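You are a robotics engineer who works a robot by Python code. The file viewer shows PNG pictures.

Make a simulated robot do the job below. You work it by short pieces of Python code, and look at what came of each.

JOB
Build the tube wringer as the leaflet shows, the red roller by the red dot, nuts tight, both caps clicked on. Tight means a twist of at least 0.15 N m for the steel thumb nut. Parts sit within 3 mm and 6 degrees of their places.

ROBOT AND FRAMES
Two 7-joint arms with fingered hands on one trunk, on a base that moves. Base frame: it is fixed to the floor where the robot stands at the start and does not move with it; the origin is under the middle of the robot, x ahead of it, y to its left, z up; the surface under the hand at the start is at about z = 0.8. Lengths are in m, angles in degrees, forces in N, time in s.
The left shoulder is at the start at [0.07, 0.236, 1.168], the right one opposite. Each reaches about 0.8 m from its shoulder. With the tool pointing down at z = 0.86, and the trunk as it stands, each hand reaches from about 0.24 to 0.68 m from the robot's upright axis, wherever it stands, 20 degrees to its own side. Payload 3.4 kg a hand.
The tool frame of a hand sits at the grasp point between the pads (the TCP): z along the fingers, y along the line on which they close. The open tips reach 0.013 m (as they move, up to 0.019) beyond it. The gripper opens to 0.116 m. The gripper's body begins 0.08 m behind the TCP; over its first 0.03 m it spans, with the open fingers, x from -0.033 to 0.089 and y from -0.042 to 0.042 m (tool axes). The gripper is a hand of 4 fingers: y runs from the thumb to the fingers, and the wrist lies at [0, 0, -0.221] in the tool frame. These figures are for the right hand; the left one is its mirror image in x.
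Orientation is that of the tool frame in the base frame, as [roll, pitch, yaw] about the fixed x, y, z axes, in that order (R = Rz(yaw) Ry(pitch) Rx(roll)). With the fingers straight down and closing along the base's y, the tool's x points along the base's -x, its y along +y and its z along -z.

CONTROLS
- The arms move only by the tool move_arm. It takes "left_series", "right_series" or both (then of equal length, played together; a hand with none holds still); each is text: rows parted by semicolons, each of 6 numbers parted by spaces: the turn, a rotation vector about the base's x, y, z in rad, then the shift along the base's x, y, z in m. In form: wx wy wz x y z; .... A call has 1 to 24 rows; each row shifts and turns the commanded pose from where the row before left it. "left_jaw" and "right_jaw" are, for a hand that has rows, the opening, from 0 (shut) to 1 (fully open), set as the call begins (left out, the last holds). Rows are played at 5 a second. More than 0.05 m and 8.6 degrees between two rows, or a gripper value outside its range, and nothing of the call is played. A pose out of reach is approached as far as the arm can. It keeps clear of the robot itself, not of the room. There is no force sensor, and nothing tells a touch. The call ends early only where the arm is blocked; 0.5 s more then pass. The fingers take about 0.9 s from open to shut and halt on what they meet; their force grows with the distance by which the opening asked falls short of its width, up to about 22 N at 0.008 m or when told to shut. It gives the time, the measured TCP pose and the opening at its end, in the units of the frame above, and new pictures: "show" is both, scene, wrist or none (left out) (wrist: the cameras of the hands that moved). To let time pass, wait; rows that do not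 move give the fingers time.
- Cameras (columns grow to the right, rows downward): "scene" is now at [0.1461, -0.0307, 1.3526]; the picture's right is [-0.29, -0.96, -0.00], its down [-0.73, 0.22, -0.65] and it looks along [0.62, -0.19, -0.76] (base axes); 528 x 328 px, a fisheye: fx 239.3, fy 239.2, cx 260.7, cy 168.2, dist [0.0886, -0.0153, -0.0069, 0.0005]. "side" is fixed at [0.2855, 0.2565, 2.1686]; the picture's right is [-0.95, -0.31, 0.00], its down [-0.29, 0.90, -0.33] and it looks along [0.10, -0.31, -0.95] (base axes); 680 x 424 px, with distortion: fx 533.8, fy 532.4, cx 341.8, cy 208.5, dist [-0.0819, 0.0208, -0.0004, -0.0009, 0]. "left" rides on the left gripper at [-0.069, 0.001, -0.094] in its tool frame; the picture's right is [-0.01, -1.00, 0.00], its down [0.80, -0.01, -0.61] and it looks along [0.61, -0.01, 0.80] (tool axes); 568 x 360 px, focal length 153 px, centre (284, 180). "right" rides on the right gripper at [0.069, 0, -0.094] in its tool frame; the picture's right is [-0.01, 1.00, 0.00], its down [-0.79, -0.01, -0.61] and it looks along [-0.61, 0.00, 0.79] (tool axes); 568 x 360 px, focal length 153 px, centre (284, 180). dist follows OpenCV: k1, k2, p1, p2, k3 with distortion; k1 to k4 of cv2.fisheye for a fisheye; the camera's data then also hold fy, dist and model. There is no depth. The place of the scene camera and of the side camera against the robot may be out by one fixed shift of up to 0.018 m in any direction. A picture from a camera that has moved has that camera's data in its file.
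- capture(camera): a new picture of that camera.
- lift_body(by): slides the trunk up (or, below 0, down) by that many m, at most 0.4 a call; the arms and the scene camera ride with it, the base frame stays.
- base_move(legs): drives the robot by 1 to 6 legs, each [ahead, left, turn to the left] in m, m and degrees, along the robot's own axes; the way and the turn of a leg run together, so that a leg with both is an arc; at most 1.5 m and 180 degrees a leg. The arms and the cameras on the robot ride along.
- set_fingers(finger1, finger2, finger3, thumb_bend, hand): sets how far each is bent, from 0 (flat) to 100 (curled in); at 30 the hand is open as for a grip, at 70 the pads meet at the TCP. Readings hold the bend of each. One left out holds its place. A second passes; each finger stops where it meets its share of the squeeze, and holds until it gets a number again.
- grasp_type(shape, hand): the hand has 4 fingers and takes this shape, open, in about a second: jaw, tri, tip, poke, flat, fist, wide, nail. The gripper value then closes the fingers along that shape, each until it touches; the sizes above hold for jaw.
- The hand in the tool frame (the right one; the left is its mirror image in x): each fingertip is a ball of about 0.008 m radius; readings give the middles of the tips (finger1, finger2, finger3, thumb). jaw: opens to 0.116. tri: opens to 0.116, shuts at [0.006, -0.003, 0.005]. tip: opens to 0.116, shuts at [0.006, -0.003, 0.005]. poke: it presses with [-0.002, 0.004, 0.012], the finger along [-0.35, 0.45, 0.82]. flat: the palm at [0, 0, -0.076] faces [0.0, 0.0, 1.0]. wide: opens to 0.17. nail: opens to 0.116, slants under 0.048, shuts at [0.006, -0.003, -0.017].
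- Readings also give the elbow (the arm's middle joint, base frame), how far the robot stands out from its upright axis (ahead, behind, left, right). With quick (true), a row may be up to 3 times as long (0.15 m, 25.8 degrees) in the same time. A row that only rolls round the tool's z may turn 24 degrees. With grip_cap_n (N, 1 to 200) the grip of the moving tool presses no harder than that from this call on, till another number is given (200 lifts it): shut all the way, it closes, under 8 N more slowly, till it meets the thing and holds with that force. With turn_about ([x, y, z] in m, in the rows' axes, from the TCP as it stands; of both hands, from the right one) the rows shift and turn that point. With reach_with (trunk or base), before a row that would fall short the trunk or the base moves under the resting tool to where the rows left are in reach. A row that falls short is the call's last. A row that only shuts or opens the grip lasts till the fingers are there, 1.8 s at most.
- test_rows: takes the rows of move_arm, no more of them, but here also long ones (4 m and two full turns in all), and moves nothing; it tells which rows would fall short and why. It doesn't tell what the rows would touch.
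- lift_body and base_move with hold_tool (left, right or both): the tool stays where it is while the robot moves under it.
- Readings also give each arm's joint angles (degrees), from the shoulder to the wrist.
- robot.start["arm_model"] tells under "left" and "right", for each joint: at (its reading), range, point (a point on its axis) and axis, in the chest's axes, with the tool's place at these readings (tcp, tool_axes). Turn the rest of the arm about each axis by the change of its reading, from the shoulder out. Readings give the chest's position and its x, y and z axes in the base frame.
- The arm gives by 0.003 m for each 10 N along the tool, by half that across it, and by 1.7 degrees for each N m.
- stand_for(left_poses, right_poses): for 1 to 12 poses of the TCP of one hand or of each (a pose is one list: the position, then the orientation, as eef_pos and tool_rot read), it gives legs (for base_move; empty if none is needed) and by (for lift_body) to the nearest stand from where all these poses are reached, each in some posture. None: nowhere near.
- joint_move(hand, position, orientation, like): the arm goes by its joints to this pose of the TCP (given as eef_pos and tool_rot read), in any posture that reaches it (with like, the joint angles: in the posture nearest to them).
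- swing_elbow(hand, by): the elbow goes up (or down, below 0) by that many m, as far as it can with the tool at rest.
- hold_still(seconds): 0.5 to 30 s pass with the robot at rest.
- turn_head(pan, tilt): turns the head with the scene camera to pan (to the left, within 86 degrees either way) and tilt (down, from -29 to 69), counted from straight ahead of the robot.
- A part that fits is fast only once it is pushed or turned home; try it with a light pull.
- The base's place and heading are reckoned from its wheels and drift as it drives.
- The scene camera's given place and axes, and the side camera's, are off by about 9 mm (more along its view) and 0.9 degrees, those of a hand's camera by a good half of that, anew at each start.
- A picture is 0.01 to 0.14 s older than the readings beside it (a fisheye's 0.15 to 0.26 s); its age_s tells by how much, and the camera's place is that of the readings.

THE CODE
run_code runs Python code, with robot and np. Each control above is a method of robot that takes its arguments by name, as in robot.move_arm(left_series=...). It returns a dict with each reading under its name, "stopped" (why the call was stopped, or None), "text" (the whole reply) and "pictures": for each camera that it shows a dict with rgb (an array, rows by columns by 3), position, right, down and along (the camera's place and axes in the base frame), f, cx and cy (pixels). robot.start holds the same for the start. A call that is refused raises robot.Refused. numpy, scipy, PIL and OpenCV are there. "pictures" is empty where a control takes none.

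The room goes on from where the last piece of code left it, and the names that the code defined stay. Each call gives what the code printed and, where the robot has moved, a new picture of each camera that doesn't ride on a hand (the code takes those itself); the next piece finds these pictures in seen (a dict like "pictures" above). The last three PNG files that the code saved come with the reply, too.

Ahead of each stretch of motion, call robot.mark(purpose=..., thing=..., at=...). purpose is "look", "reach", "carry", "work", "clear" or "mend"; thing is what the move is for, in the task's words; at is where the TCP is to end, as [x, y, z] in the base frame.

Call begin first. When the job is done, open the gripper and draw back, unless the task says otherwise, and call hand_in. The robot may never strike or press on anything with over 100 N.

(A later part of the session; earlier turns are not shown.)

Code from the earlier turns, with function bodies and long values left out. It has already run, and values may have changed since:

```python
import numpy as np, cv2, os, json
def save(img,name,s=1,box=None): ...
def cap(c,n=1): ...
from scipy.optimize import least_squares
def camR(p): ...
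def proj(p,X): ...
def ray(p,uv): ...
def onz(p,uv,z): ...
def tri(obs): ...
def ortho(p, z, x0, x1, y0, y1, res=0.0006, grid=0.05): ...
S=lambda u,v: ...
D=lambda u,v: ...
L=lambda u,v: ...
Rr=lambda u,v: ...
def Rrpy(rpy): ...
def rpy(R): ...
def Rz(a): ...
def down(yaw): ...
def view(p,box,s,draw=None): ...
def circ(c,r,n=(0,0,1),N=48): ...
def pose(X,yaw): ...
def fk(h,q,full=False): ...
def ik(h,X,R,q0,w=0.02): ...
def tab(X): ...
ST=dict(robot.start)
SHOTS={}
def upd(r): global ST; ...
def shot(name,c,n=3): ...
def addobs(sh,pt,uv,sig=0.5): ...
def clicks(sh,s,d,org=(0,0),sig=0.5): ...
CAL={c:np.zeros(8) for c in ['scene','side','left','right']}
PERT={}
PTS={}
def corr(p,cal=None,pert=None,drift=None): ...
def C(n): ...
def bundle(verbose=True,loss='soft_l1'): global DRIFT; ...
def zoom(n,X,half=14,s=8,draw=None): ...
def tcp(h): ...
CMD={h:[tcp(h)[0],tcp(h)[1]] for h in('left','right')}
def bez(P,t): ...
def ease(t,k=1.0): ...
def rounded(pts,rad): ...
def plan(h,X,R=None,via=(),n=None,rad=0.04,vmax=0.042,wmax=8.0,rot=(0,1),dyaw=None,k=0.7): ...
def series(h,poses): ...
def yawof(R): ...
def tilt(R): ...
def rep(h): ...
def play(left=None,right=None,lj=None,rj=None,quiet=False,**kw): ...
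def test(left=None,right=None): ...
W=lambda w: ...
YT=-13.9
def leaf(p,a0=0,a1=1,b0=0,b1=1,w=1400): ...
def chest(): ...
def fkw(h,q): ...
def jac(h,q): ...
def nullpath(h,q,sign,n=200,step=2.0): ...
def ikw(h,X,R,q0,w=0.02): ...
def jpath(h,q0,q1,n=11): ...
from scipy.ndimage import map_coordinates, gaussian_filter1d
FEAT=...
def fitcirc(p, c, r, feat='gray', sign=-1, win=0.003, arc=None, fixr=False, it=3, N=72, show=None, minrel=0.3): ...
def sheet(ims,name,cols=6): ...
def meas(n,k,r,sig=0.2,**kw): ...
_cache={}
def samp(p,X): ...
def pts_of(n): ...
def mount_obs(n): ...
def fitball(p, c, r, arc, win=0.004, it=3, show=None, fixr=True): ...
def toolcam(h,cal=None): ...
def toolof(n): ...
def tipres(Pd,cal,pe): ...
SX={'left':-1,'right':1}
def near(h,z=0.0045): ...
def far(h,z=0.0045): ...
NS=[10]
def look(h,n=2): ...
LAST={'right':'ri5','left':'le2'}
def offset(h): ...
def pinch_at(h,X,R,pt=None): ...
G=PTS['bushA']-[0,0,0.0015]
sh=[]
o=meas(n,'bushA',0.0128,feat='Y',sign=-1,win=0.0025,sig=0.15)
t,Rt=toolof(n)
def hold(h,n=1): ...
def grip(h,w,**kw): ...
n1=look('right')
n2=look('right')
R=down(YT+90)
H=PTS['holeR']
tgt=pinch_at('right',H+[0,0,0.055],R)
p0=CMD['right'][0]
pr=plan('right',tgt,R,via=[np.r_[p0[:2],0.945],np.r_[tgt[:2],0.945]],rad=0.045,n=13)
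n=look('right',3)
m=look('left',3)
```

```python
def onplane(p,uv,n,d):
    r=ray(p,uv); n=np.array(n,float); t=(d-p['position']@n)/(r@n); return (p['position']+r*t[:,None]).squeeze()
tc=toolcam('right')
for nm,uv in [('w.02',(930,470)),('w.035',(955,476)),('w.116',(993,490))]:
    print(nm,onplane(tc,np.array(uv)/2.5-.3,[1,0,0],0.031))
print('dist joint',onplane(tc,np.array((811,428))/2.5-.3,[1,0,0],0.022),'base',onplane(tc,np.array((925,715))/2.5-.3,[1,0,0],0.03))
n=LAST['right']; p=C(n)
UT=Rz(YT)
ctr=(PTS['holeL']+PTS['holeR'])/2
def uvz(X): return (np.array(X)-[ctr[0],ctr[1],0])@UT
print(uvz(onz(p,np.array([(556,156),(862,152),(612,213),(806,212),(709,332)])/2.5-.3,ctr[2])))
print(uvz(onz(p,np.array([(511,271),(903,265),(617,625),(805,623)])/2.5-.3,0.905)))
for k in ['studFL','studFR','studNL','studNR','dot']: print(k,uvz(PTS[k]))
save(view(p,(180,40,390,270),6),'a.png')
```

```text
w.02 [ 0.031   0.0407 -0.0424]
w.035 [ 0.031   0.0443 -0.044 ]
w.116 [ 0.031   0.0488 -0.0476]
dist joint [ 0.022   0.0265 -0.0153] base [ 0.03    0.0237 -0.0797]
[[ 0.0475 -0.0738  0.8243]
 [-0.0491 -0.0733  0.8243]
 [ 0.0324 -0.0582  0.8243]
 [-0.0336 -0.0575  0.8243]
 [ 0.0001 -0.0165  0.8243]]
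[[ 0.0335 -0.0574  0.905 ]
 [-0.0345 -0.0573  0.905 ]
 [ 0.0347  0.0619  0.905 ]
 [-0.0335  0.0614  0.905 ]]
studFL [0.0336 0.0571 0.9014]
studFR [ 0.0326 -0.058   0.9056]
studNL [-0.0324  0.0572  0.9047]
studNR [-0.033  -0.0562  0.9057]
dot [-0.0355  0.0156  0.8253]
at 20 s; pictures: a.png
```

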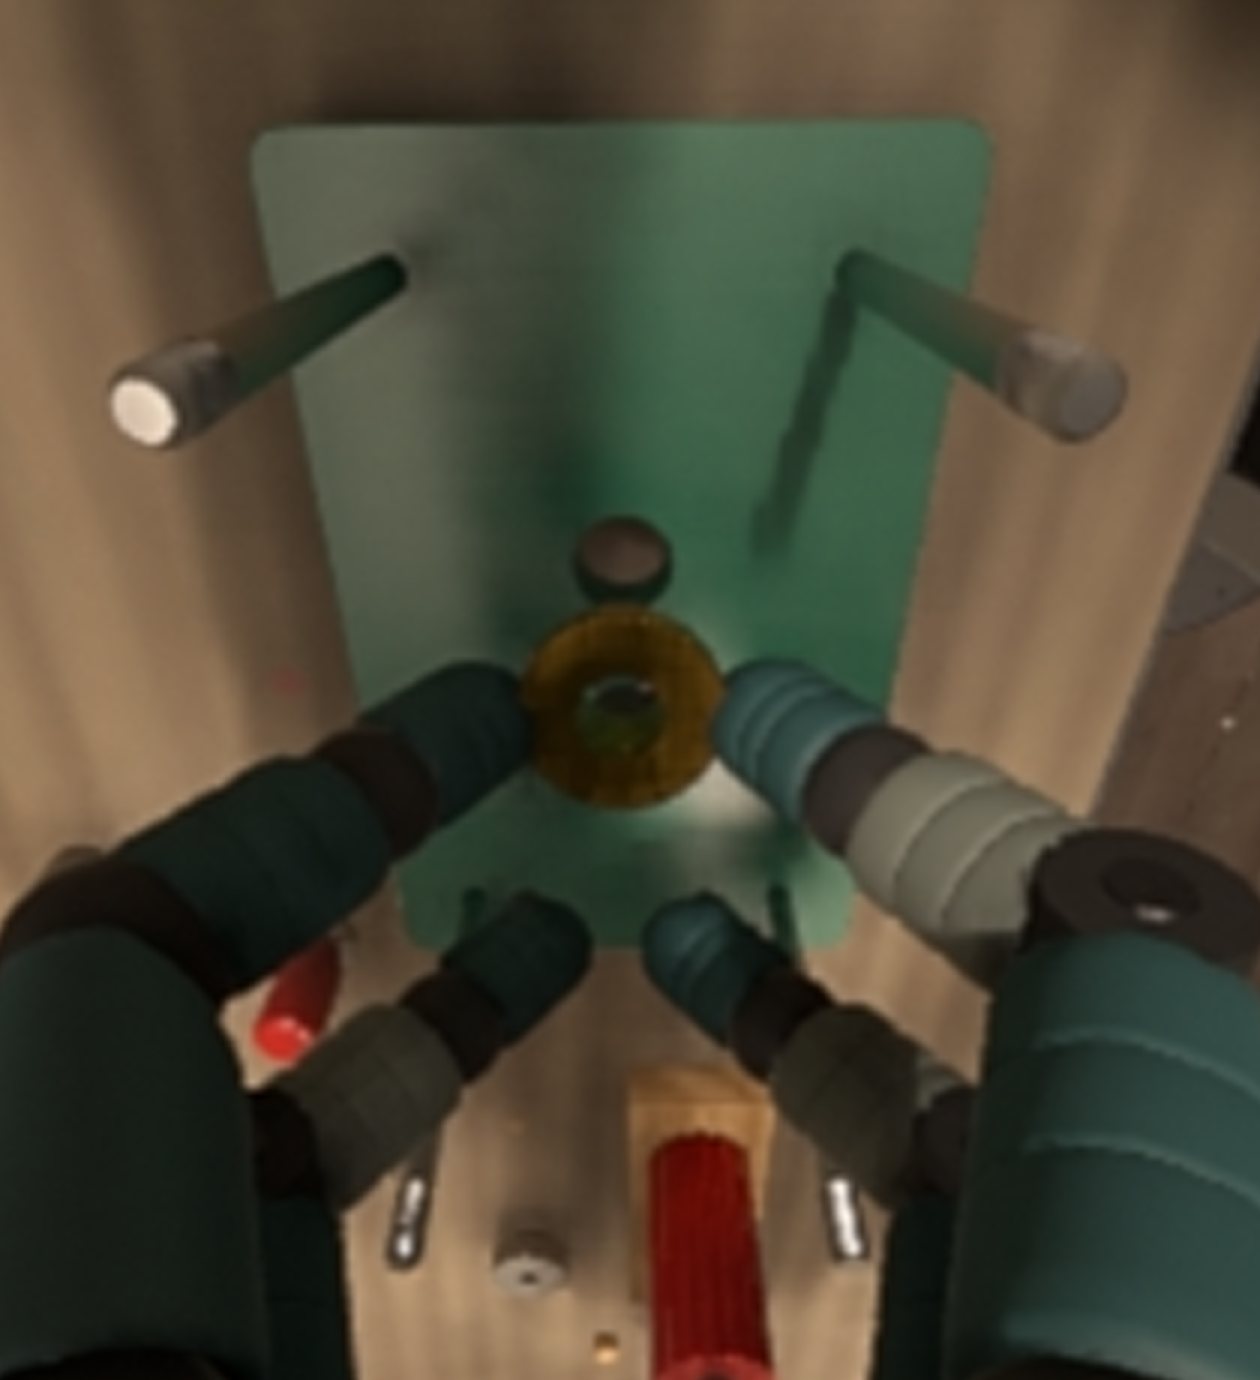

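```python
MP=dict(bx=ctr[0],by=ctr[1],bz=ctr[2],byaw=np.radians(-14.1),ba=0.048,bb=0.0735,sa=0.033,sb=0.0578,sr=0.003,sz=0.081,str_=0.0024,hs=0.0156,hr=0.0082,dota=-0.0355,dotr=0.007)
def B2W(M,X): 
    return np.asarray(X,float)@Rz(np.degrees(M['byaw'])).T+[M['bx'],M['by'],M['bz']]
def W2B(X,M=None):
    M=MP if M is None else M
    return (np.asarray(X,float)-[M['bx'],M['by'],M['bz']])@Rz(np.degrees(M['byaw']))
def seg(A,B,N=25): return np.linspace(np.array(A,float),np.array(B,float),N)
def arcpts(c,r,cam,a0=-180,a1=180,N=36):
    c=np.array(c,float); t=np.radians(np.linspace(a0,a1,N))+np.arctan2(c[1]-cam[1],c[0]-cam[0])
    return c+r*np.stack([np.cos(t),np.sin(t),0*t],1)
def sil(A,B,r,cam,side,N=20):
    A=np.array(A,float);B=np.array(B,float); ax=(B-A)/np.linalg.norm(B-A)
    d=cam-A; d=d-ax*(d@ax); D=np.linalg.norm(d); d/=D; s=min(r/D,0.99)
    o=r*(d*s+side*np.cross(ax,d)*np.sqrt(1-s*s)); return seg(A+o,B+o,N)
STUD={'FL':(1,1),'FR':(1,-1),'NL':(-1,1),'NR':(-1,-1)}
HOLE={'L':1,'R':-1}
def studxy(M,k,z=0): return B2W(M,[STUD[k][0]*M['sa'],STUD[k][1]*M['sb'],z])
def holexy(M,k,z=0): return B2W(M,[0,HOLE[k]*M['hs'],z])
class Pr:
    def __init__(s,name,fn,feat='col',sign=0,sig=0.35,own=False,win=None): s.name,s.fn,s.feat,s.sign,s.sig,s.own,s.win=name,fn,feat,sign,sig,own,win
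def base_prims(p,holes='LR',studs=tuple(STUD),tops=(),dot=False):
    out=[]; cb=W2B(p['position'])
    for s in(1,-1):
        if s*cb[0]<MP['ba']-0.002 or (s*cb[0]-MP['ba'])>0.05: out.append(Pr('eu%d'%s,lambda M,c,s=s:B2W(M,seg([s*M['ba'],-M['bb']+0.008,0],[s*M['ba'],M['bb']-0.008,0],40)),sig=0.5))
        if s*cb[1]<MP['bb']-0.002 or (s*cb[1]-MP['bb'])>0.05: out.append(Pr('ev%d'%s,lambda M,c,s=s:B2W(M,seg([-M['ba']+0.008,s*M['bb'],0],[M['ba']-0.008,s*M['bb'],0],30)),sig=0.5))
    for k in holes: out.append(Pr('hole'+k,lambda M,c,k=k:arcpts(holexy(M,k),M['hr'],c),'Y',0))
    for k in studs:
        for sd_ in(1,-1): out.append(Pr('stud'+k,lambda M,c,k=k,sd_=sd_:sil(studxy(M,k,0.004),studxy(M,k,0.062),M['sr'],c,sd_),sig=0.7))
    for k in tops: out.append(Pr('top'+k,lambda M,c,k=k:arcpts(studxy(M,k,M['sz']),M['str_'],c,N=20),'Y',0))
    if dot: out.append(Pr('dot',lambda M,c:arcpts(B2W(M,[M['dota'],M['hs'],0]),M['dotr'],c,N=24),sig=0.7))
    return out
def hand_caps(h,tips,t,R):
    caps=[]
    for f in tips:
        f=np.array(f); sx=np.sign(f[0])*0.019; i=len(caps)//2; sy=1 if i<2 else -1; ty=sy*f[1]
        K=np.array([sx,sy*np.interp(ty,[0.0,0.0185,0.025,0.066],[0.033,0.0407,0.0443,0.0488]),np.interp(ty,[0,0.0185,0.025,0.066],[-0.04,-0.0424,-0.044,-0.0476])])
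        caps.append((t+R@np.array([sx,f[1],f[2]]),t+R@K,0.008,0.0125)); caps.append((t+R@K,t+R@np.array([sx,sy*0.024,-0.08]),0.0135,0.0135))
    return caps
def occluded(p,X,caps,margin=0.0015):
    o=p['position']; d=X-o; L=np.linalg.norm(d,axis=1); d=d/L[:,None]; occ=np.zeros(len(X),bool)
    for A,B,r0,r1 in caps:
        for t in np.linspace(0,1,max(2,int(np.linalg.norm(B-A)/0.003))):
            c=A+(B-A)*t; s=d@(c-o); dist=np.linalg.norm((c-o)-s[:,None]*d,axis=1)
            occ|=(dist<r0+(r1-r0)*t+margin)&(s<L+0.004)&(s>0)
    return occ
def imsamp(p,uv):
    samp(p,np.array([[p['position']+p['along']]])); ch=_cache[id(p['rgb'])][1]; sh_=uv.shape[:-1]; uv=uv.reshape(-1,2)
    return np.stack([map_coordinates(c,[uv[:,1],uv[:,0]],order=3,mode='nearest',prefilter=False) for c in ch],1).reshape(sh_+(3,))
def extract(p,pr,M,win,caps,owncaps):
    X=pr.fn(M,p['position']); uv=proj(p,X); tg=np.gradient(uv,axis=0); tg/=np.linalg.norm(tg,axis=1,keepdims=True)+1e-12
    nn=np.c_[tg[:,1],-tg[:,0]]; win=min(win,pr.win) if pr.win else win
    Hh,Ww=p['rgb'].shape[:2]
    ok=(uv[:,0]>4)&(uv[:,0]<Ww-5)&(uv[:,1]>4)&(uv[:,1]<Hh-5)&((X-p['position'])@p['along']>0.01)
    if p['cam'] in('left','right'): ok&=uv[:,1]<(290 if p['cam']=='right' else 248)
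    ok&=~occluded(p,X,caps if pr.own else caps+owncaps,0.0005 if pr.own else 0.0015)
    ss=np.linspace(-win,win,41); v=imsamp(p,uv[:,None,:]+ss[None,:,None]*nn[:,None,:]); g=np.gradient(v,ss,axis=1)
    if pr.feat=='col':
        y=FEAT['Y'](g); g=np.sqrt(y**2+1.0*((g[...,0]-y)**2+(g[...,2]-y)**2))
    else:
        g=FEAT[pr.feat](g); g=np.abs(g) if pr.sign==0 else pr.sign*g
    j=g.argmax(1); gm=g.max(1); ok&=(j>0)&(j<40)&(gm>2.5)
    jj=np.clip(j,1,39); i=np.arange(len(j)); a,b,c=g[i,jj-1],g[i,jj],g[i,jj+1]
    s=ss[jj]+(ss[1]-ss[0])*np.clip(0.5*(a-c)/(a-2*b+c-1e-9),-1,1)
    w=np.clip(gm/12,0.3,1)*np.clip(np.linalg.norm(np.gradient(uv,axis=0),axis=1)/1.5,0.05,1)**0.5
    return dict(pr=pr,ok=ok,n=nn[ok],e=(uv+s[:,None]*nn)[ok],w=w[ok]/pr.sig)
def PC(n,pe): return corr(SHOTS[n],None,pe)
def efit(jobs,free,prior=None,wins=(3,2,1.3),fixpose=(),verbose=True,extra=None,st=0.0008,sr=0.0015):
    # jobs: {shot:(prims,held capsules in tool frame,other capsules in world)}
    names=list(jobs); fp=[n for n in names if n not in fixpose]; prior=prior or {}
    M0_={k:MP[k] for k in free}
    for win in wins:
        D={}
        for n in names:
            p=C(n); prims,held,other=(tuple(jobs[n])+((),()))[:3]; h=p['cam']; caps=list(other); oc=[]
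            if h in('left','right'):
                t,R=toolof(n); caps+=hand_caps(h,p['st'][h+'_fingertips'],t,R); oc=[(t+R@np.array(a),t+R@np.array(b),r0,r1) for a,b,r0,r1 in held]
            D[n]=[d for d in(extract(p,pr,MP,win,caps,oc) for pr in prims) if d['ok'].sum()>0]
        x0=np.r_[[MP[k] for k in free],np.concatenate([PERT.get(n,np.zeros(6)) for n in fp]) if fp else []]
        def f(x,raw=False):
            M=dict(MP); M.update(zip(free,x)); out=[]; rr={}
            for n in names:
                if n in fp: pe=x[len(free)+6*fp.index(n):][:6]; p=PC(n,pe); out.append(pe/np.r_[[st]*3,[sr]*3])
                else: p=C(n)
                M['_cam']=p
                for d in D[n]:
                    e=((proj(p,d['pr'].fn(M,p['position'])[d['ok']])-d['e'])*d['n']).sum(1); rr.setdefault((n,d['pr'].name),[]).extend(e)
                    out.append(np.sign(e)*np.sqrt(np.log1p((e/0.35)**2))*0.35*d['w'])
            if raw: return rr
            for k in free:
                sg=prior.get(k,0.005); mu=M0_[k]
                if isinstance(sg,tuple): mu,sg=sg
                out.append([(M[k]-mu)/sg])
            if extra: out.append(extra(M))
            return np.concatenate(out)
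        r=least_squares(f,x0,x_scale=0.001,max_nfev=15)
        MP.update(zip(free,map(float,r.x)))
        for i,n in enumerate(fp): PERT[n]=r.x[len(free)+6*i:][:6].copy()
    sd=np.sqrt(np.diag(np.linalg.pinv(r.jac.T@r.jac))); efit.D=D
    if verbose:
        print(' '.join('%s=%.2f(%.2f)'%(k,*( (np.degrees(MP[k]),np.degrees(s)) if k.endswith(('yaw','tx','ty')) else (MP[k]*1000,s*1000))) for k,s in zip(free,sd)))
        rr=f(r.x,True)
        for n in names:
            s=''
            if n in fp: i=len(free)+6*fp.index(n); s='pert %s %s sd %s'%((PERT[n][:3]*1000).round(2),np.degrees(PERT[n][3:]).round(2),(sd[i:i+3]*1000).round(2))
            print(n,s,' '.join('%s:%d/%.2f'%(k[1],len(v),np.median(np.abs(v))) for k,v in rr.items() if k[0]==n) if verbose==True else '')
def eshow(n,box=None,s=None,more=()):
    p=C(n); D=efit.D[n]; M=dict(MP); M['_cam']=p
    if box is None:
        E=np.vstack([d['e'] for d in D]); box=np.r_[E.min(0)-10,E.max(0)+10]
    box=[int(round(b)) for b in box]
    if s is None: s=min(1300/(box[2]-box[0]),1200/(box[3]-box[1]),12)
    im=view(p,box,s,[(d['pr'].fn(M,p['position']),(0,255,255)) for d in D]+[(X,(255,255,0)) for X in more])
    for d in D:
        for a in (d['e']-box[:2]+.5)*s-.5: cv2.circle(im,(int(a[0]*8),int(a[1]*8)),8,(255,0,255),-1,cv2.LINE_AA,3)
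    return im
n=LAST['right']; nA=n
heldB=[(near('right',0.003),near('right',0.004),0.0135,0.0135)]
jobs={n:(base_prims(C(n),tops=('FR','NR')),heldB)}
for m in ['ri2','ri4','ri5','ri011_','ri013_','le2']:
    jobs[m]=(base_prims(C(m),dot=True,studs=('FR',) if m[0]=='r' else ()),heldB if m=='ri013_' else ())
efit(jobs,['bx','by','bz','byaw','ba','bb','sa','sb','sr','sz','str_','hs','hr','dota','dotr'],prior=dict(byaw=0.02))
save(eshow(n),'a.png'); save(eshow('ri4'),'b.png')
```

```text
bx=476.51(0.34) by=-191.37(0.49) bz=824.69(0.48) byaw=-14.41(0.07) ba=49.50(0.15) bb=74.84(0.19) sa=32.79(0.15) sb=57.34(0.26) sr=2.63(0.04) sz=83.26(0.42) str_=2.03(0.03) hs=15.43(0.12) hr=7.93(0.07) dota=-35.60(0.90) dotr=6.90(0.62)
ri014_ pert [ 0.27 -0.16 -0.44] [0.01 0.07 0.06] sd [0.36 0.44 0.46] eu1:20/0.11 ev1:2/0.34 eu-1:21/0.12 holeR:28/0.36 studFL:7/0.49 studFR:40/0.10 studNL:9/0.33 studNR:39/0.09 topFR:20/0.09 topNR:13/0.29
ri2 pert [-0.53  0.28 -0.35] [-0.01  0.01  0.01] sd [0.42 0.6  0.56] eu1:40/0.15 ev1:18/0.08 ev-1:6/0.28 holeL:36/0.13 holeR:18/0.15 studFR:40/0.10
ri4 pert [ 0.48 -0.05  0.51] [ 0.03 -0.03 -0.03] sd [0.42 0.52 0.54] eu1:40/0.10 ev1:22/0.06 ev-1:29/0.13 holeL:36/0.10 holeR:36/0.14 studFR:40/0.10 dot:14/0.15
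ri5 pert [ 0.15  0.56 -0.02] [-0.01 -0.02 -0.02] sd [0.41 0.56 0.51] eu1:40/0.08 ev1:14/0.03 ev-1:12/0.16 holeL:32/0.15 holeR:36/0.05 studFR:40/0.14
ri011_ pert [ 0.11 -0.92 -0.21] [ 0.03 -0.01 -0.01] sd [0.4  0.57 0.5 ] eu1:40/0.10 ev1:11/0.15 ev-1:11/0.17 holeL:10/0.04 holeR:13/0.06 studFR:30/0.16
ri013_ pert [-0.32  0.29  0.28] [ 0.03 -0.    0.  ] sd [0.41 0.6  0.55] eu1:39/0.12 ev1:15/0.10 ev-1:3/0.06 holeL:15/0.09 studFR:36/0.11
le2 pert [-0.15  0.02  0.22] [-0.01  0.01 -0.02] sd [0.53 0.74 0.63] eu1:25/0.16 ev1:30/0.03 eu-1:40/0.16 ev-1:30/0.11 holeL:36/0.10 holeR:36/0.09 dot:17/0.15
at 20 s; pictures: a.png, b.png
```

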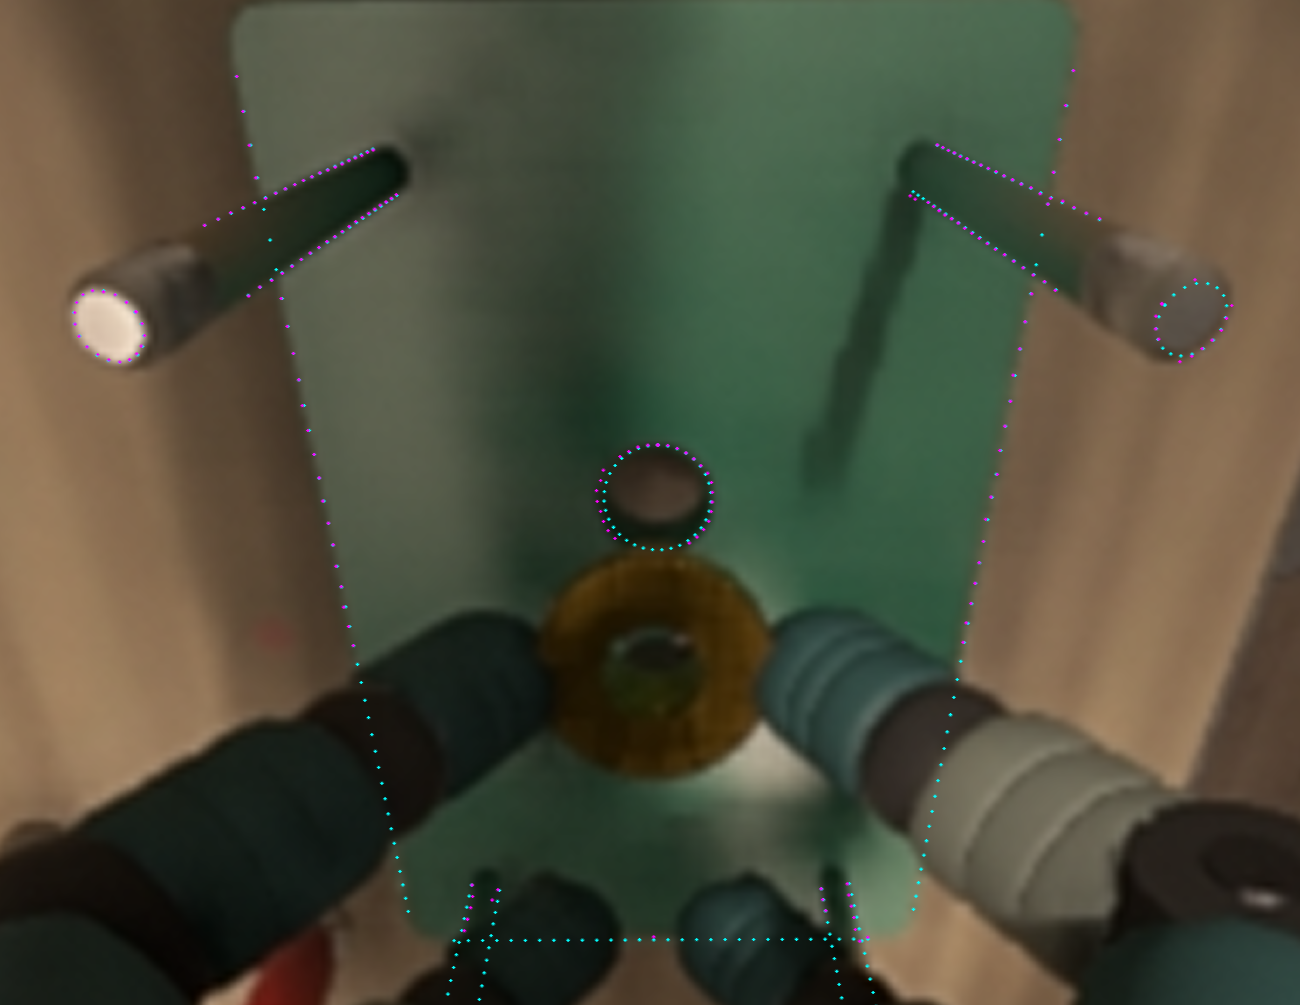

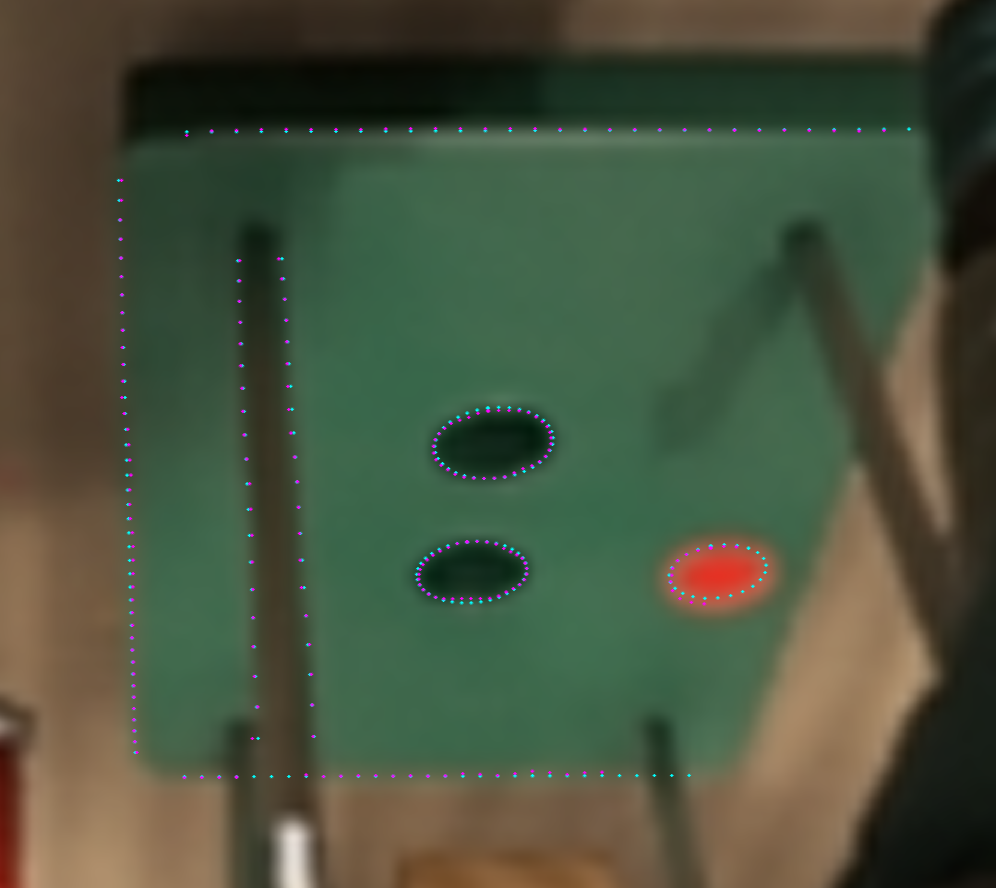

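```python
def base_prims(p,holes='LR',studs=tuple(STUD),tops=(),dot=False,edges=True):
    out=[]; cb=W2B(p['position'])
    for s in(1,-1):
        if not edges: break
        if s*cb[0]<MP['ba']+0.002 or (s*cb[0]-MP['ba'])>0.05: out.append(Pr('eu%d'%s,lambda M,c,s=s:B2W(M,seg([s*M['ba'],-M['bb']+0.008,0],[s*M['ba'],M['bb']-0.008,0],40)),sig=0.6))
        if s*cb[1]<MP['bb']+0.002 or (s*cb[1]-MP['bb'])>0.05: out.append(Pr('ev%d'%s,lambda M,c,s=s:B2W(M,seg([-M['ba']+0.008,s*M['bb'],0],[M['ba']-0.008,s*M['bb'],0],30)),sig=0.6))
    for k in holes: out.append(Pr('hole'+k,lambda M,c,k=k:arcpts(holexy(M,k),M['hr']-0.4*np.linalg.norm(holexy(M,k)-c)/153*0.6,c),'Y',0))
    for k in studs:
        for sd_ in(1,-1): out.append(Pr('stud'+k,lambda M,c,k=k,sd_=sd_:sil(studxy(M,k,0.004),studxy(M,k,0.062),M['sr'],c,sd_),sig=0.7))
    for k in tops: out.append(Pr('top'+k,lambda M,c,k=k:arcpts(studxy(M,k,M['sz']),M['str_'],c,N=20),'Y',0))
    if dot: out.append(Pr('dot',lambda M,c:arcpts(B2W(M,[M['dota'],M['hs'],0]),M['dotr'],c,N=24),sig=0.7))
    return out
def setp(k,X): MP.update({k+'x':float(X[0]),k+'y':float(X[1]),k+'z':float(X[2])})
def getp(k,M=None): M=MP if M is None else M; return np.array([M[k+'x'],M[k+'y'],M[k+'z']])
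def xyz(k): return [k+'x',k+'y',k+'z']
MP.update(fr=0.0127,ft=0.003,fb=0.0052)
def bush_prims(k,bore=True,nearside=True):
    o=[Pr(k+'far',lambda M,c:arcpts(getp(k,M),M['fr'],c,-85,85,30),own=True)]
    if nearside: o.append(Pr(k+'near',lambda M,c:arcpts(getp(k,M)-[0,0,M['ft']],M['fr'],c,100,260,28),own=True))
    if bore: o.append(Pr(k+'bore',lambda M,c:arcpts(getp(k,M),M['fb'],c,N=30),own=True,sig=0.6))
    return o
setp('A',PTS['bushA']); setp('B',PTS['bushB']); MP['hr']=0.0083
jobs={nA:(base_prims(C(nA),tops=('FR','NR')),heldB)}
for m in ['ri2','ri4','ri5','ri011_','ri013_','le2']:
    pr=base_prims(C(m),dot=True,studs=('FR',) if m[0]=='r' else ())
    if m in('ri2','ri4','ri5','ri011_'): pr+=bush_prims('A')
    if m in('ri2','ri4','ri5'): pr+=bush_prims('B')
    jobs[m]=(pr,heldB if m=='ri013_' else ())
efit(jobs,['bx','by','bz','byaw','ba','bb','sa','sb','sr','sz','str_','hs','hr','dota','dotr','fr','ft','fb']+xyz('A')+xyz('B'),prior=dict(byaw=0.02),extra=lambda M:[(M['Az']-M['Bz'])/0.0002])
t,Rt=toolof('ri011_'); inh=Rt.T@(getp('A')-t); print('at grasp, in tool',inh)
t,Rt=toolof(nA); setp('H',t+Rt@inh)
efit({nA:(bush_prims('H'),heldB)},xyz('H'),fixpose=[nA])
print('held, in tool',Rt.T@(getp('H')-t),'rel. hole',W2B(getp('H'))-[0,-MP['hs'],0])
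a=eshow(nA,(254,130,314,190),10)
efit({'ri5':(bush_prims('A'),)},xyz('A'),fixpose=['ri5'])
save(np.hstack([a,eshow('ri5',(254,135,314,195),10)]),'a.png')
for n in ['ri2','ri4','ri5','ri011_','ri013_',nA]:
    t,R=toolof(n); print(n,t,'vs reading',((t-SHOTS[n]['st']['right_eef_pos'])*1000).round(1),'vs camdata',(PERT[n][:3]*1000).round(1))
```

```text
bx=476.48(0.34) by=-191.13(0.50) bz=824.35(0.47) byaw=-14.40(0.08) ba=49.69(0.15) bb=74.71(0.20) sa=32.95(0.15) sb=57.95(0.20) sr=2.64(0.04) sz=83.65(0.43) str_=2.04(0.03) hs=15.55(0.12) hr=8.40(0.07) dota=-35.61(0.91) dotr=6.86(0.62) fr=12.73(0.10) ft=0.75(0.23) fb=5.12(0.06) Ax=483.74(0.35) Ay=-348.64(0.57) Az=820.31(0.97) Bx=494.54(0.40) By=-455.29(0.49) Bz=820.14(1.00)
ri014_ pert [ 0.07 -0.56 -0.05] [-0.    0.07  0.05] sd [0.36 0.44 0.45] eu1:20/0.16 ev1:2/0.28 eu-1:21/0.08 ev-1:30/0.15 holeR:27/0.22 studFL:5/0.35 studFR:40/0.09 studNL:8/0.24 studNR:39/0.10 topFR:20/0.09 topNR:13/0.26
ri2 pert [-0.46  0.46 -0.26] [-0.07  0.01  0.02] sd [0.37 0.4  0.41] eu1:40/0.16 ev1:18/0.05 ev-1:6/0.31 holeL:36/0.13 holeR:17/0.15 studFR:40/0.10 Afar:30/0.08 Anear:28/0.12 Abore:30/0.42 Bfar:17/0.08 Bnear:28/0.10 Bbore:30/0.11
ri4 pert [ 0.46 -0.44  0.83] [-0.02 -0.01 -0.02] sd [0.37 0.4  0.4 ] eu1:40/0.10 ev1:22/0.08 ev-1:29/0.26 holeL:36/0.13 holeR:36/0.16 studFR:40/0.08 dot:14/0.11 Afar:30/0.12 Anear:28/0.06 Abore:30/0.30 Bfar:16/0.12 Bnear:26/0.12 Bbore:30/0.15
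ri5 pert [ 0.04  0.86 -0.51] [ 0.01 -0.   -0.07] sd [0.35 0.39 0.38] eu1:40/0.10 ev1:14/0.04 ev-1:12/0.27 holeL:31/0.17 holeR:36/0.10 studFR:40/0.11 Afar:30/0.11 Anear:28/0.10 Abore:30/0.25 Bfar:10/0.21 Bnear:20/0.14 Bbore:16/0.30
ri011_ pert [ 0.36 -0.83 -0.24] [-0.02 -0.02  0.04] sd [0.35 0.37 0.43] eu1:40/0.10 ev1:11/0.11 ev-1:11/0.17 holeL:10/0.04 holeR:13/0.10 studFR:29/0.12 Afar:30/0.06 Anear:21/0.12 Abore:30/0.07
ri013_ pert [-0.26  0.33  0.17] [ 0.01 -0.   -0.  ] sd [0.41 0.63 0.56] eu1:39/0.10 ev1:15/0.05 ev-1:3/0.15 holeL:14/0.06 studFR:36/0.10
le2 pert [-0.2   0.15  0.08] [ 0.01  0.01 -0.02] sd [0.53 0.73 0.65] eu1:24/0.17 ev1:30/0.02 eu-1:40/0.15 ev-1:30/0.15 holeL:36/0.13 holeR:36/0.09 dot:15/0.11
at grasp, in tool [ 0.02   -0.0004  0.0021]
Hx=471.90(0.11) Hy=-209.27(0.24) Hz=882.38(0.41)
ri014_  Hfar:21/0.13 Hnear:23/0.31 Hbore:30/0.53
held, in tool [0.0216 0.001  0.0001] rel. hole [ 0.0001 -0.0032  0.058 ]
Ax=483.59(0.11) Ay=-349.14(0.30) Az=821.14(0.48)
ri5  Afar:30/0.08 Anear:28/0.12 Abore:30/0.29
ri2 [ 0.4864 -0.3502  0.8848] vs reading [-2.3  1.4  0.1] vs camdata [-0.5  0.5 -0.3]
ri4 [ 0.4826 -0.3493  0.8803] vs reading [-1.6  0.7 -0.6] vs camdata [ 0.5 -0.4  0.8]
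ri5 [ 0.4828 -0.3492  0.845 ] vs reading [-1.4  0.1 -0.1] vs camdata [ 0.   0.9 -0.5]
ri011_ [ 0.4882 -0.3291  0.8225] vs reading [-1.5 -0.3 -0.5] vs camdata [ 0.4 -0.8 -0.2]
ri013_ [ 0.4875 -0.3304  0.8624] vs reading [-0.7 -1.1  0.5] vs camdata [-0.3  0.3  0.2]
ri014_ [ 0.4781 -0.1885  0.8825] vs reading [ 0.4 -1.3  0.9] vs camdata [ 0.1 -0.6 -0.1]
at 20 s; pictures: a.png
```

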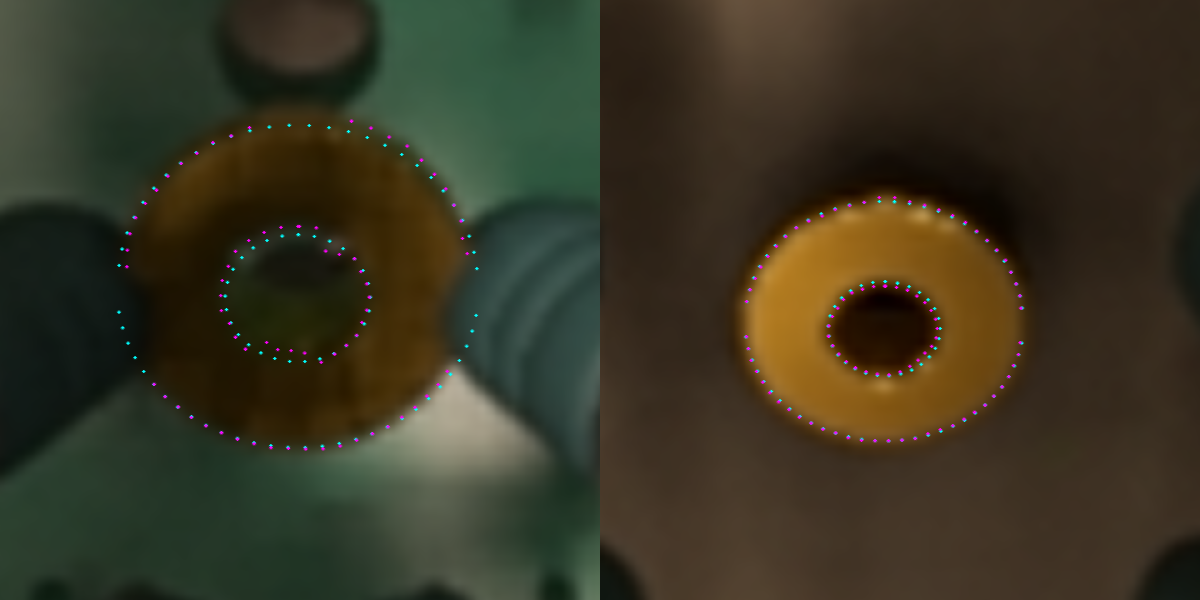

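```python
import matplotlib; matplotlib.use('Agg'); import matplotlib.pyplot as plt
fig,ax=plt.subplots(2,1,figsize=(13,10))
vv=np.arange(136,180,0.1)
for n,u in [('ri011_',282),('ri012_',284),('ri013_',283.5),(nA,283.5)]:
    v=imsamp(C(n),np.stack([np.c_[np.full(len(vv),u+d),vv] for d in(-1,0,1)])).mean(0)
    ax[0].plot(vv,FEAT['Y'](v),label=n); ax[1].plot(vv,FEAT['yel'](v),label=n)
ax[0].legend();ax[0].grid();ax[1].grid(); plt.savefig('a.png'); plt.close()
def bright(im,g=0.5): return (255*(im/255.)**g).astype(np.uint8)
save(bright(np.hstack([view(SHOTS[n],(262,136,306,180),8) for n in ['ri011_','ri012_','ri013_',nA]])),'b.png')
```

```text
Traceback (most recent call last):
  File "code26", line 2, in <module>
    import matplotlib; matplotlib.use('Agg'); import matplotlib.pyplot as plt
    ^^^^^^^^^^^^^^^^^
ModuleNotFoundError: No module named 'matplotlib'
at 20 s; pictures: none, as the robot has not moved
```

```python
def bright(im,g=0.5): return (255*(im/255.)**g).astype(np.uint8)
def stretch(im,lo=1,hi=99.5):
    a,b=np.percentile(im,[lo,hi]); return bright(np.clip((im.astype(float)-a)/(b-a),0,1)*255,0.75)
ims=[]
for n in ['ri011_','ri012_','ri013_',nA]:
    t,Rt=toolof(n); c=t+Rt@np.array([0.0202,-0.0004 if n=='ri011_' else 0.0009,0.0022]); cam=C(n)['position']
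    d=[(arcpts(c,0.0128,cam,-90,90,16),(0,255,255)),(arcpts(c-[0,0,0.003],0.0128,cam,90,270,16),(0,255,255)),(circ(c,0.005,N=16),(0,255,255)),(arcpts(c-[0,0,0.014],0.005,cam,-70,70,7),(255,0,255))]
    p=dict(C(n)); p['rgb']=np.clip(bright(p['rgb'],0.6).astype(float)*1.6-30,0,255).astype(np.uint8)
    ims.append(view(p,(262,136,306,180),14,d))
sheet(ims,'b.png',2)
```

```text
at 20 s; pictures: b.png
```

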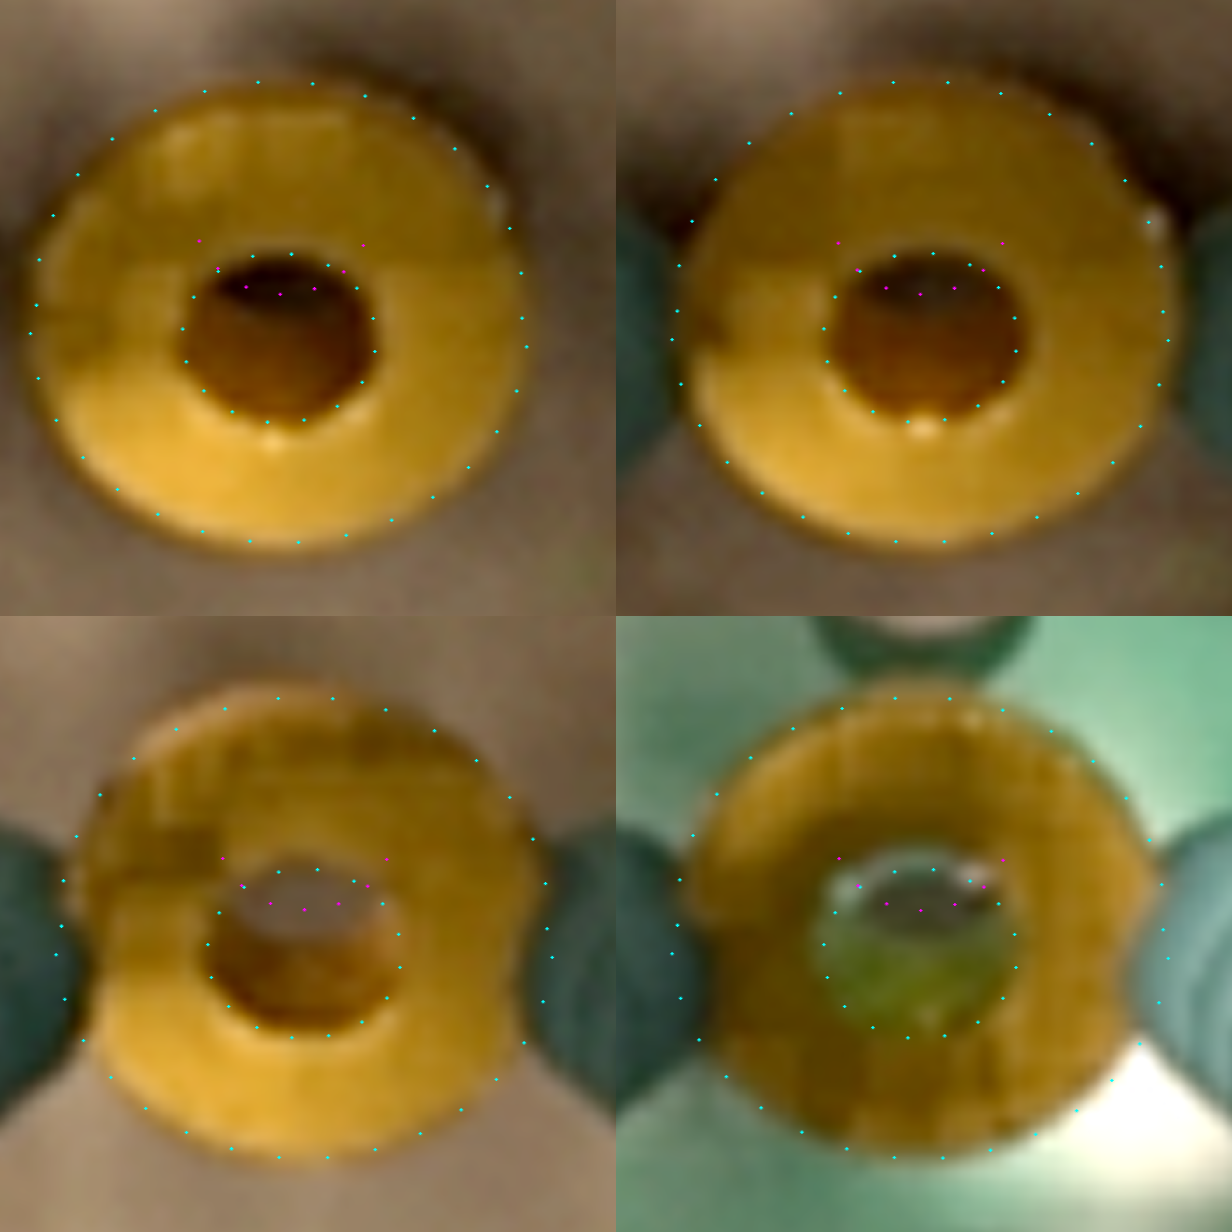

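```python
def goto_pt(h,pt,X,R=None,**kw):
    # move so that tool point pt lands on world X, using the last picture's true tool pose
    t,Rt=toolof(LAST[h]); c,Rc=CMD[h]; R=Rc if R is None else R
    Rn=R@Rc.T@Rt
    return c+(np.array(X)-Rn@pt)-t
def loc(h,held=(),other=(),n=2,v=2,**kw):
    m=look(h,n); efit({m:(base_prims(C(m),**kw),held,other)},[],verbose=v); return m
def where(h,pt):
    t,Rt=toolof(LAST[h]); return t+Rt@pt
tipB=np.array([0.0200,0.0005,0.0162])
print(W2B(where('right',tipB)))
tgt=goto_pt('right',tipB,holexy(MP,'R',0.0025)); print(tgt-CMD['right'][0])
play(right=plan('right',tgt,via=[tgt+[0,0,0.02]],n=6,rad=0.01))
m=loc('right',heldB,tops=('FR','NR'),v=True)
print('barrel rel. hole',(W2B(where('right',tipB))-[0,-MP['hs'],0])*1000)
save(eshow(m,(130,40,440,270)),'a.png')
```

```text
[ 0.0005 -0.017   0.0419]
[-0.0001  0.0016 -0.0394]
["right joints allow a turn about the tool's z of: [100.0, -260.0]"]
right t=22.1 [ 0.4764 -0.1865  0.8441] yaw 76.0 err mm [-0.9 -0.5 -0.3] deg [ 0.   0.1 -0.1] w 0.0181 q [68, 31, -88, 118, -111, 91, 87] chest z 1.1683

ri016_ pert [ 2.18 -0.86  0.35] [-0.01 -0.03  0.  ] sd [0.08 0.04 0.03] eu1:17/0.21 ev1:16/0.22 eu-1:15/0.10 ev-1:30/0.11 holeL:18/0.13 studFL:3/0.23 studFR:40/0.13 studNL:4/0.14 studNR:40/0.16 topFR:20/0.27 topNR:12/0.33
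barrel rel. hole [-1.098  -0.9487  4.3693]
at 22 s; pictures: scene, side, a.png
```

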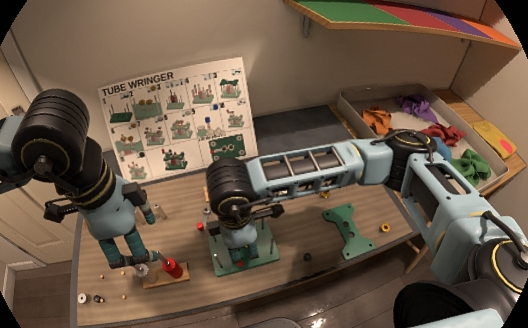

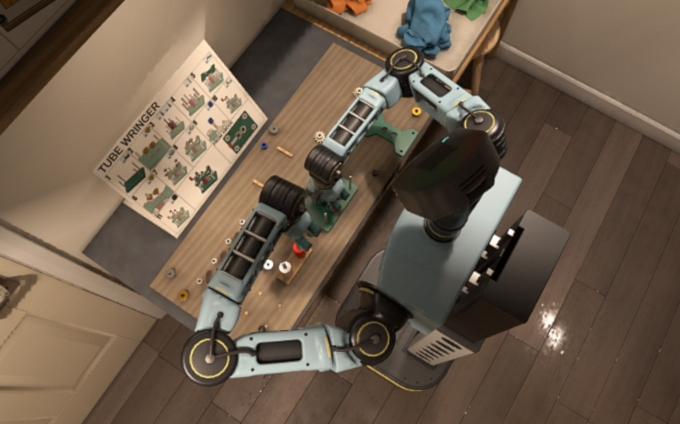

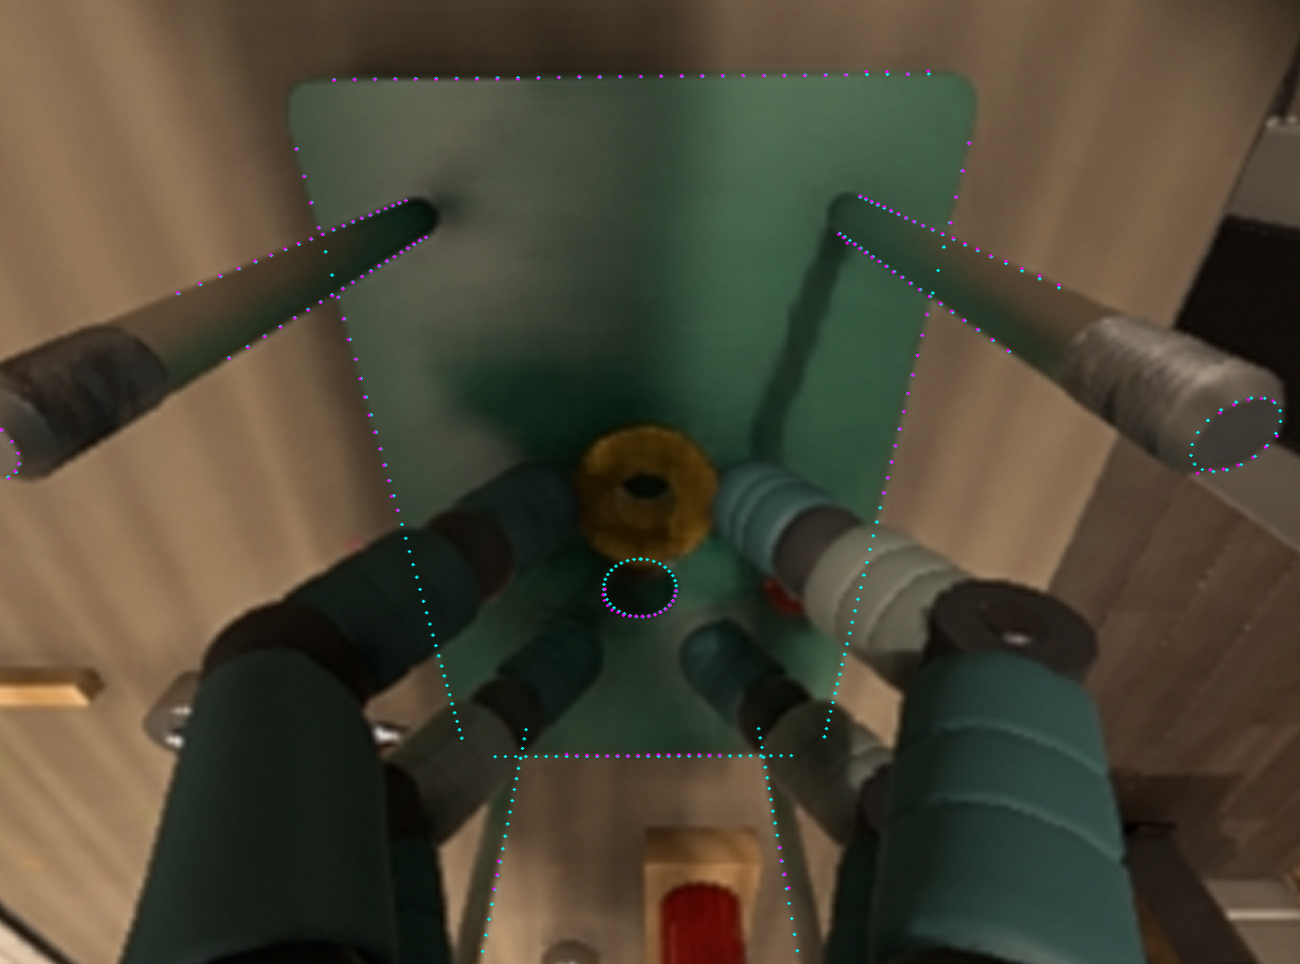

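```python
tgt=goto_pt('right',tipB,holexy(MP,'R',0.001)); print(tgt-CMD['right'][0])
play(right=plan('right',tgt,n=2))
m=loc('right',heldB,tops=('FR','NR'),v=True)
print('barrel rel. hole',(W2B(where('right',tipB))-[0,-MP['hs'],0])*1000, toolof(m)[0]-CMD['right'][0])
m=loc('right',heldB,tops=('FR','NR'),v=True)
print('barrel rel. hole',(W2B(where('right',tipB))-[0,-MP['hs'],0])*1000)
```

```text
[ 0.0013  0.0006 -0.0034]
["right joints allow a turn about the tool's z of: [100.0, -260.0]"]
right t=22.9 [ 0.4793 -0.1846  0.8414] yaw 76.0 err mm [0.7 0.7 0.3] deg [ 0.   0.1 -0.1] w 0.0181 q [67, 30, -88, 117, -112, 90, 87] chest z 1.1683

ri017_ pert [ 0.53 -0.34 -0.02] [ 0.01  0.04 -0.01] sd [0.07 0.04 0.02] eu1:17/0.06 ev1:17/0.04 eu-1:17/0.14 ev-1:30/0.13 holeL:19/0.08 studFL:5/0.34 studFR:40/0.13 studNR:39/0.25 topFR:19/0.22 topNR:18/0.17
barrel rel. hole [0.4413 0.7379 1.0798] [ 0.0001 -0.001   0.0006]

ri018_ pert [ 0.52 -0.34 -0.03] [ 0.01  0.04 -0.01] sd [0.07 0.04 0.02] eu1:17/0.07 ev1:17/0.04 eu-1:17/0.11 ev-1:30/0.11 holeL:19/0.06 studFL:5/0.33 studFR:40/0.14 studNR:39/0.19 topFR:18/0.22 topNR:18/0.16
barrel rel. hole [0.4441 0.7309 1.0727]
at 23 s; pictures: scene, side
```

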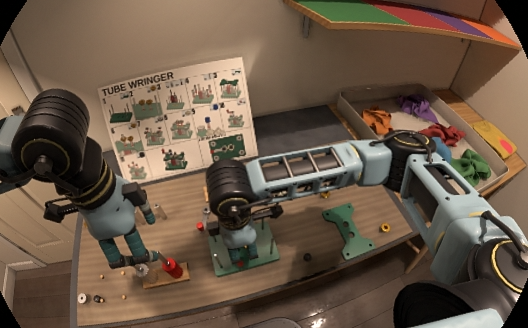

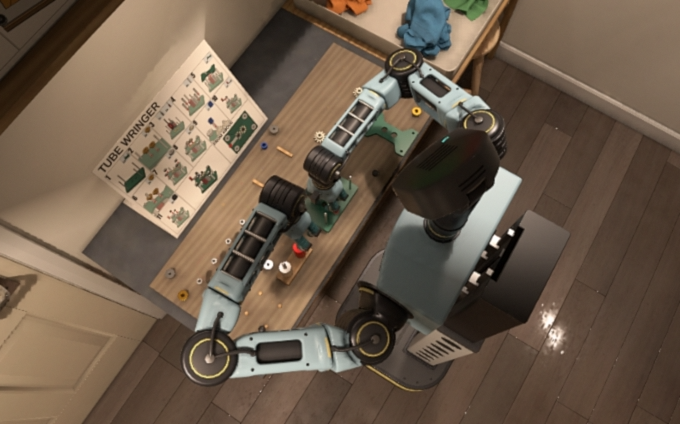

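```python
def dB(u,v,z): return Rz(np.degrees(MP['byaw']))@np.array([u,v,z])/1000
c,R=CMD['right']
play(right=[(c+dB(-0.3,-0.5,-0.8),R),(c+dB(-0.3,-0.5,-2.5),R),(c+dB(-0.3,-0.5,-4.2),R)])
m=loc('right',heldB,tops=('FR','NR'),v=True)
print('barrel rel. hole',(W2B(where('right',tipB))-[0,-MP['hs'],0])*1000, toolof(m)[0]-CMD['right'][0],ST['right_fingertips'])
def bz(n,box=(262,136,306,180),s=14,d=None,g=0.6,k=1.6):
    p=dict(C(n)); p['rgb']=np.clip(bright(p['rgb'],g).astype(float)*k-30*(k>1),0,255).astype(np.uint8)
    return view(p,box,s,d)
sheet([bz('ri018_'),bz(m)],'a.png',2)
```

```text
["right joints allow a turn about the tool's z of: [100.0, -260.0]"]
right t=23.6 [ 0.4781 -0.1867  0.8381] yaw 76.0 err mm [-0.  -1.   1.2] deg [ 0.   0.1 -0.1] w 0.0182 q [67, 30, -88, 117, -112, 90, 87] chest z 1.1685

ri019_ pert [-0.58  0.55 -0.71] [-0.09  0.03 -0.02] sd [0.29 0.17 0.28] ev1:16/0.14 eu-1:1/1.79 ev-1:2/1.92 holeL:9/0.71 studFR:7/0.93 studNL:1/1.90 studNR:1/1.06 topFR:1/0.12 topNR:10/0.13
barrel rel. hole [-2.1547  2.3409 -1.5996] [-0.0016  0.0016  0.0021] [[0.0194, 0.0196, 0.0049], [-0.0188, 0.016, 0.0043], [-0.0186, -0.0161, 0.0048], [0.019, -0.0176, 0.0045]]
at 24 s; pictures: scene, side, a.png
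```

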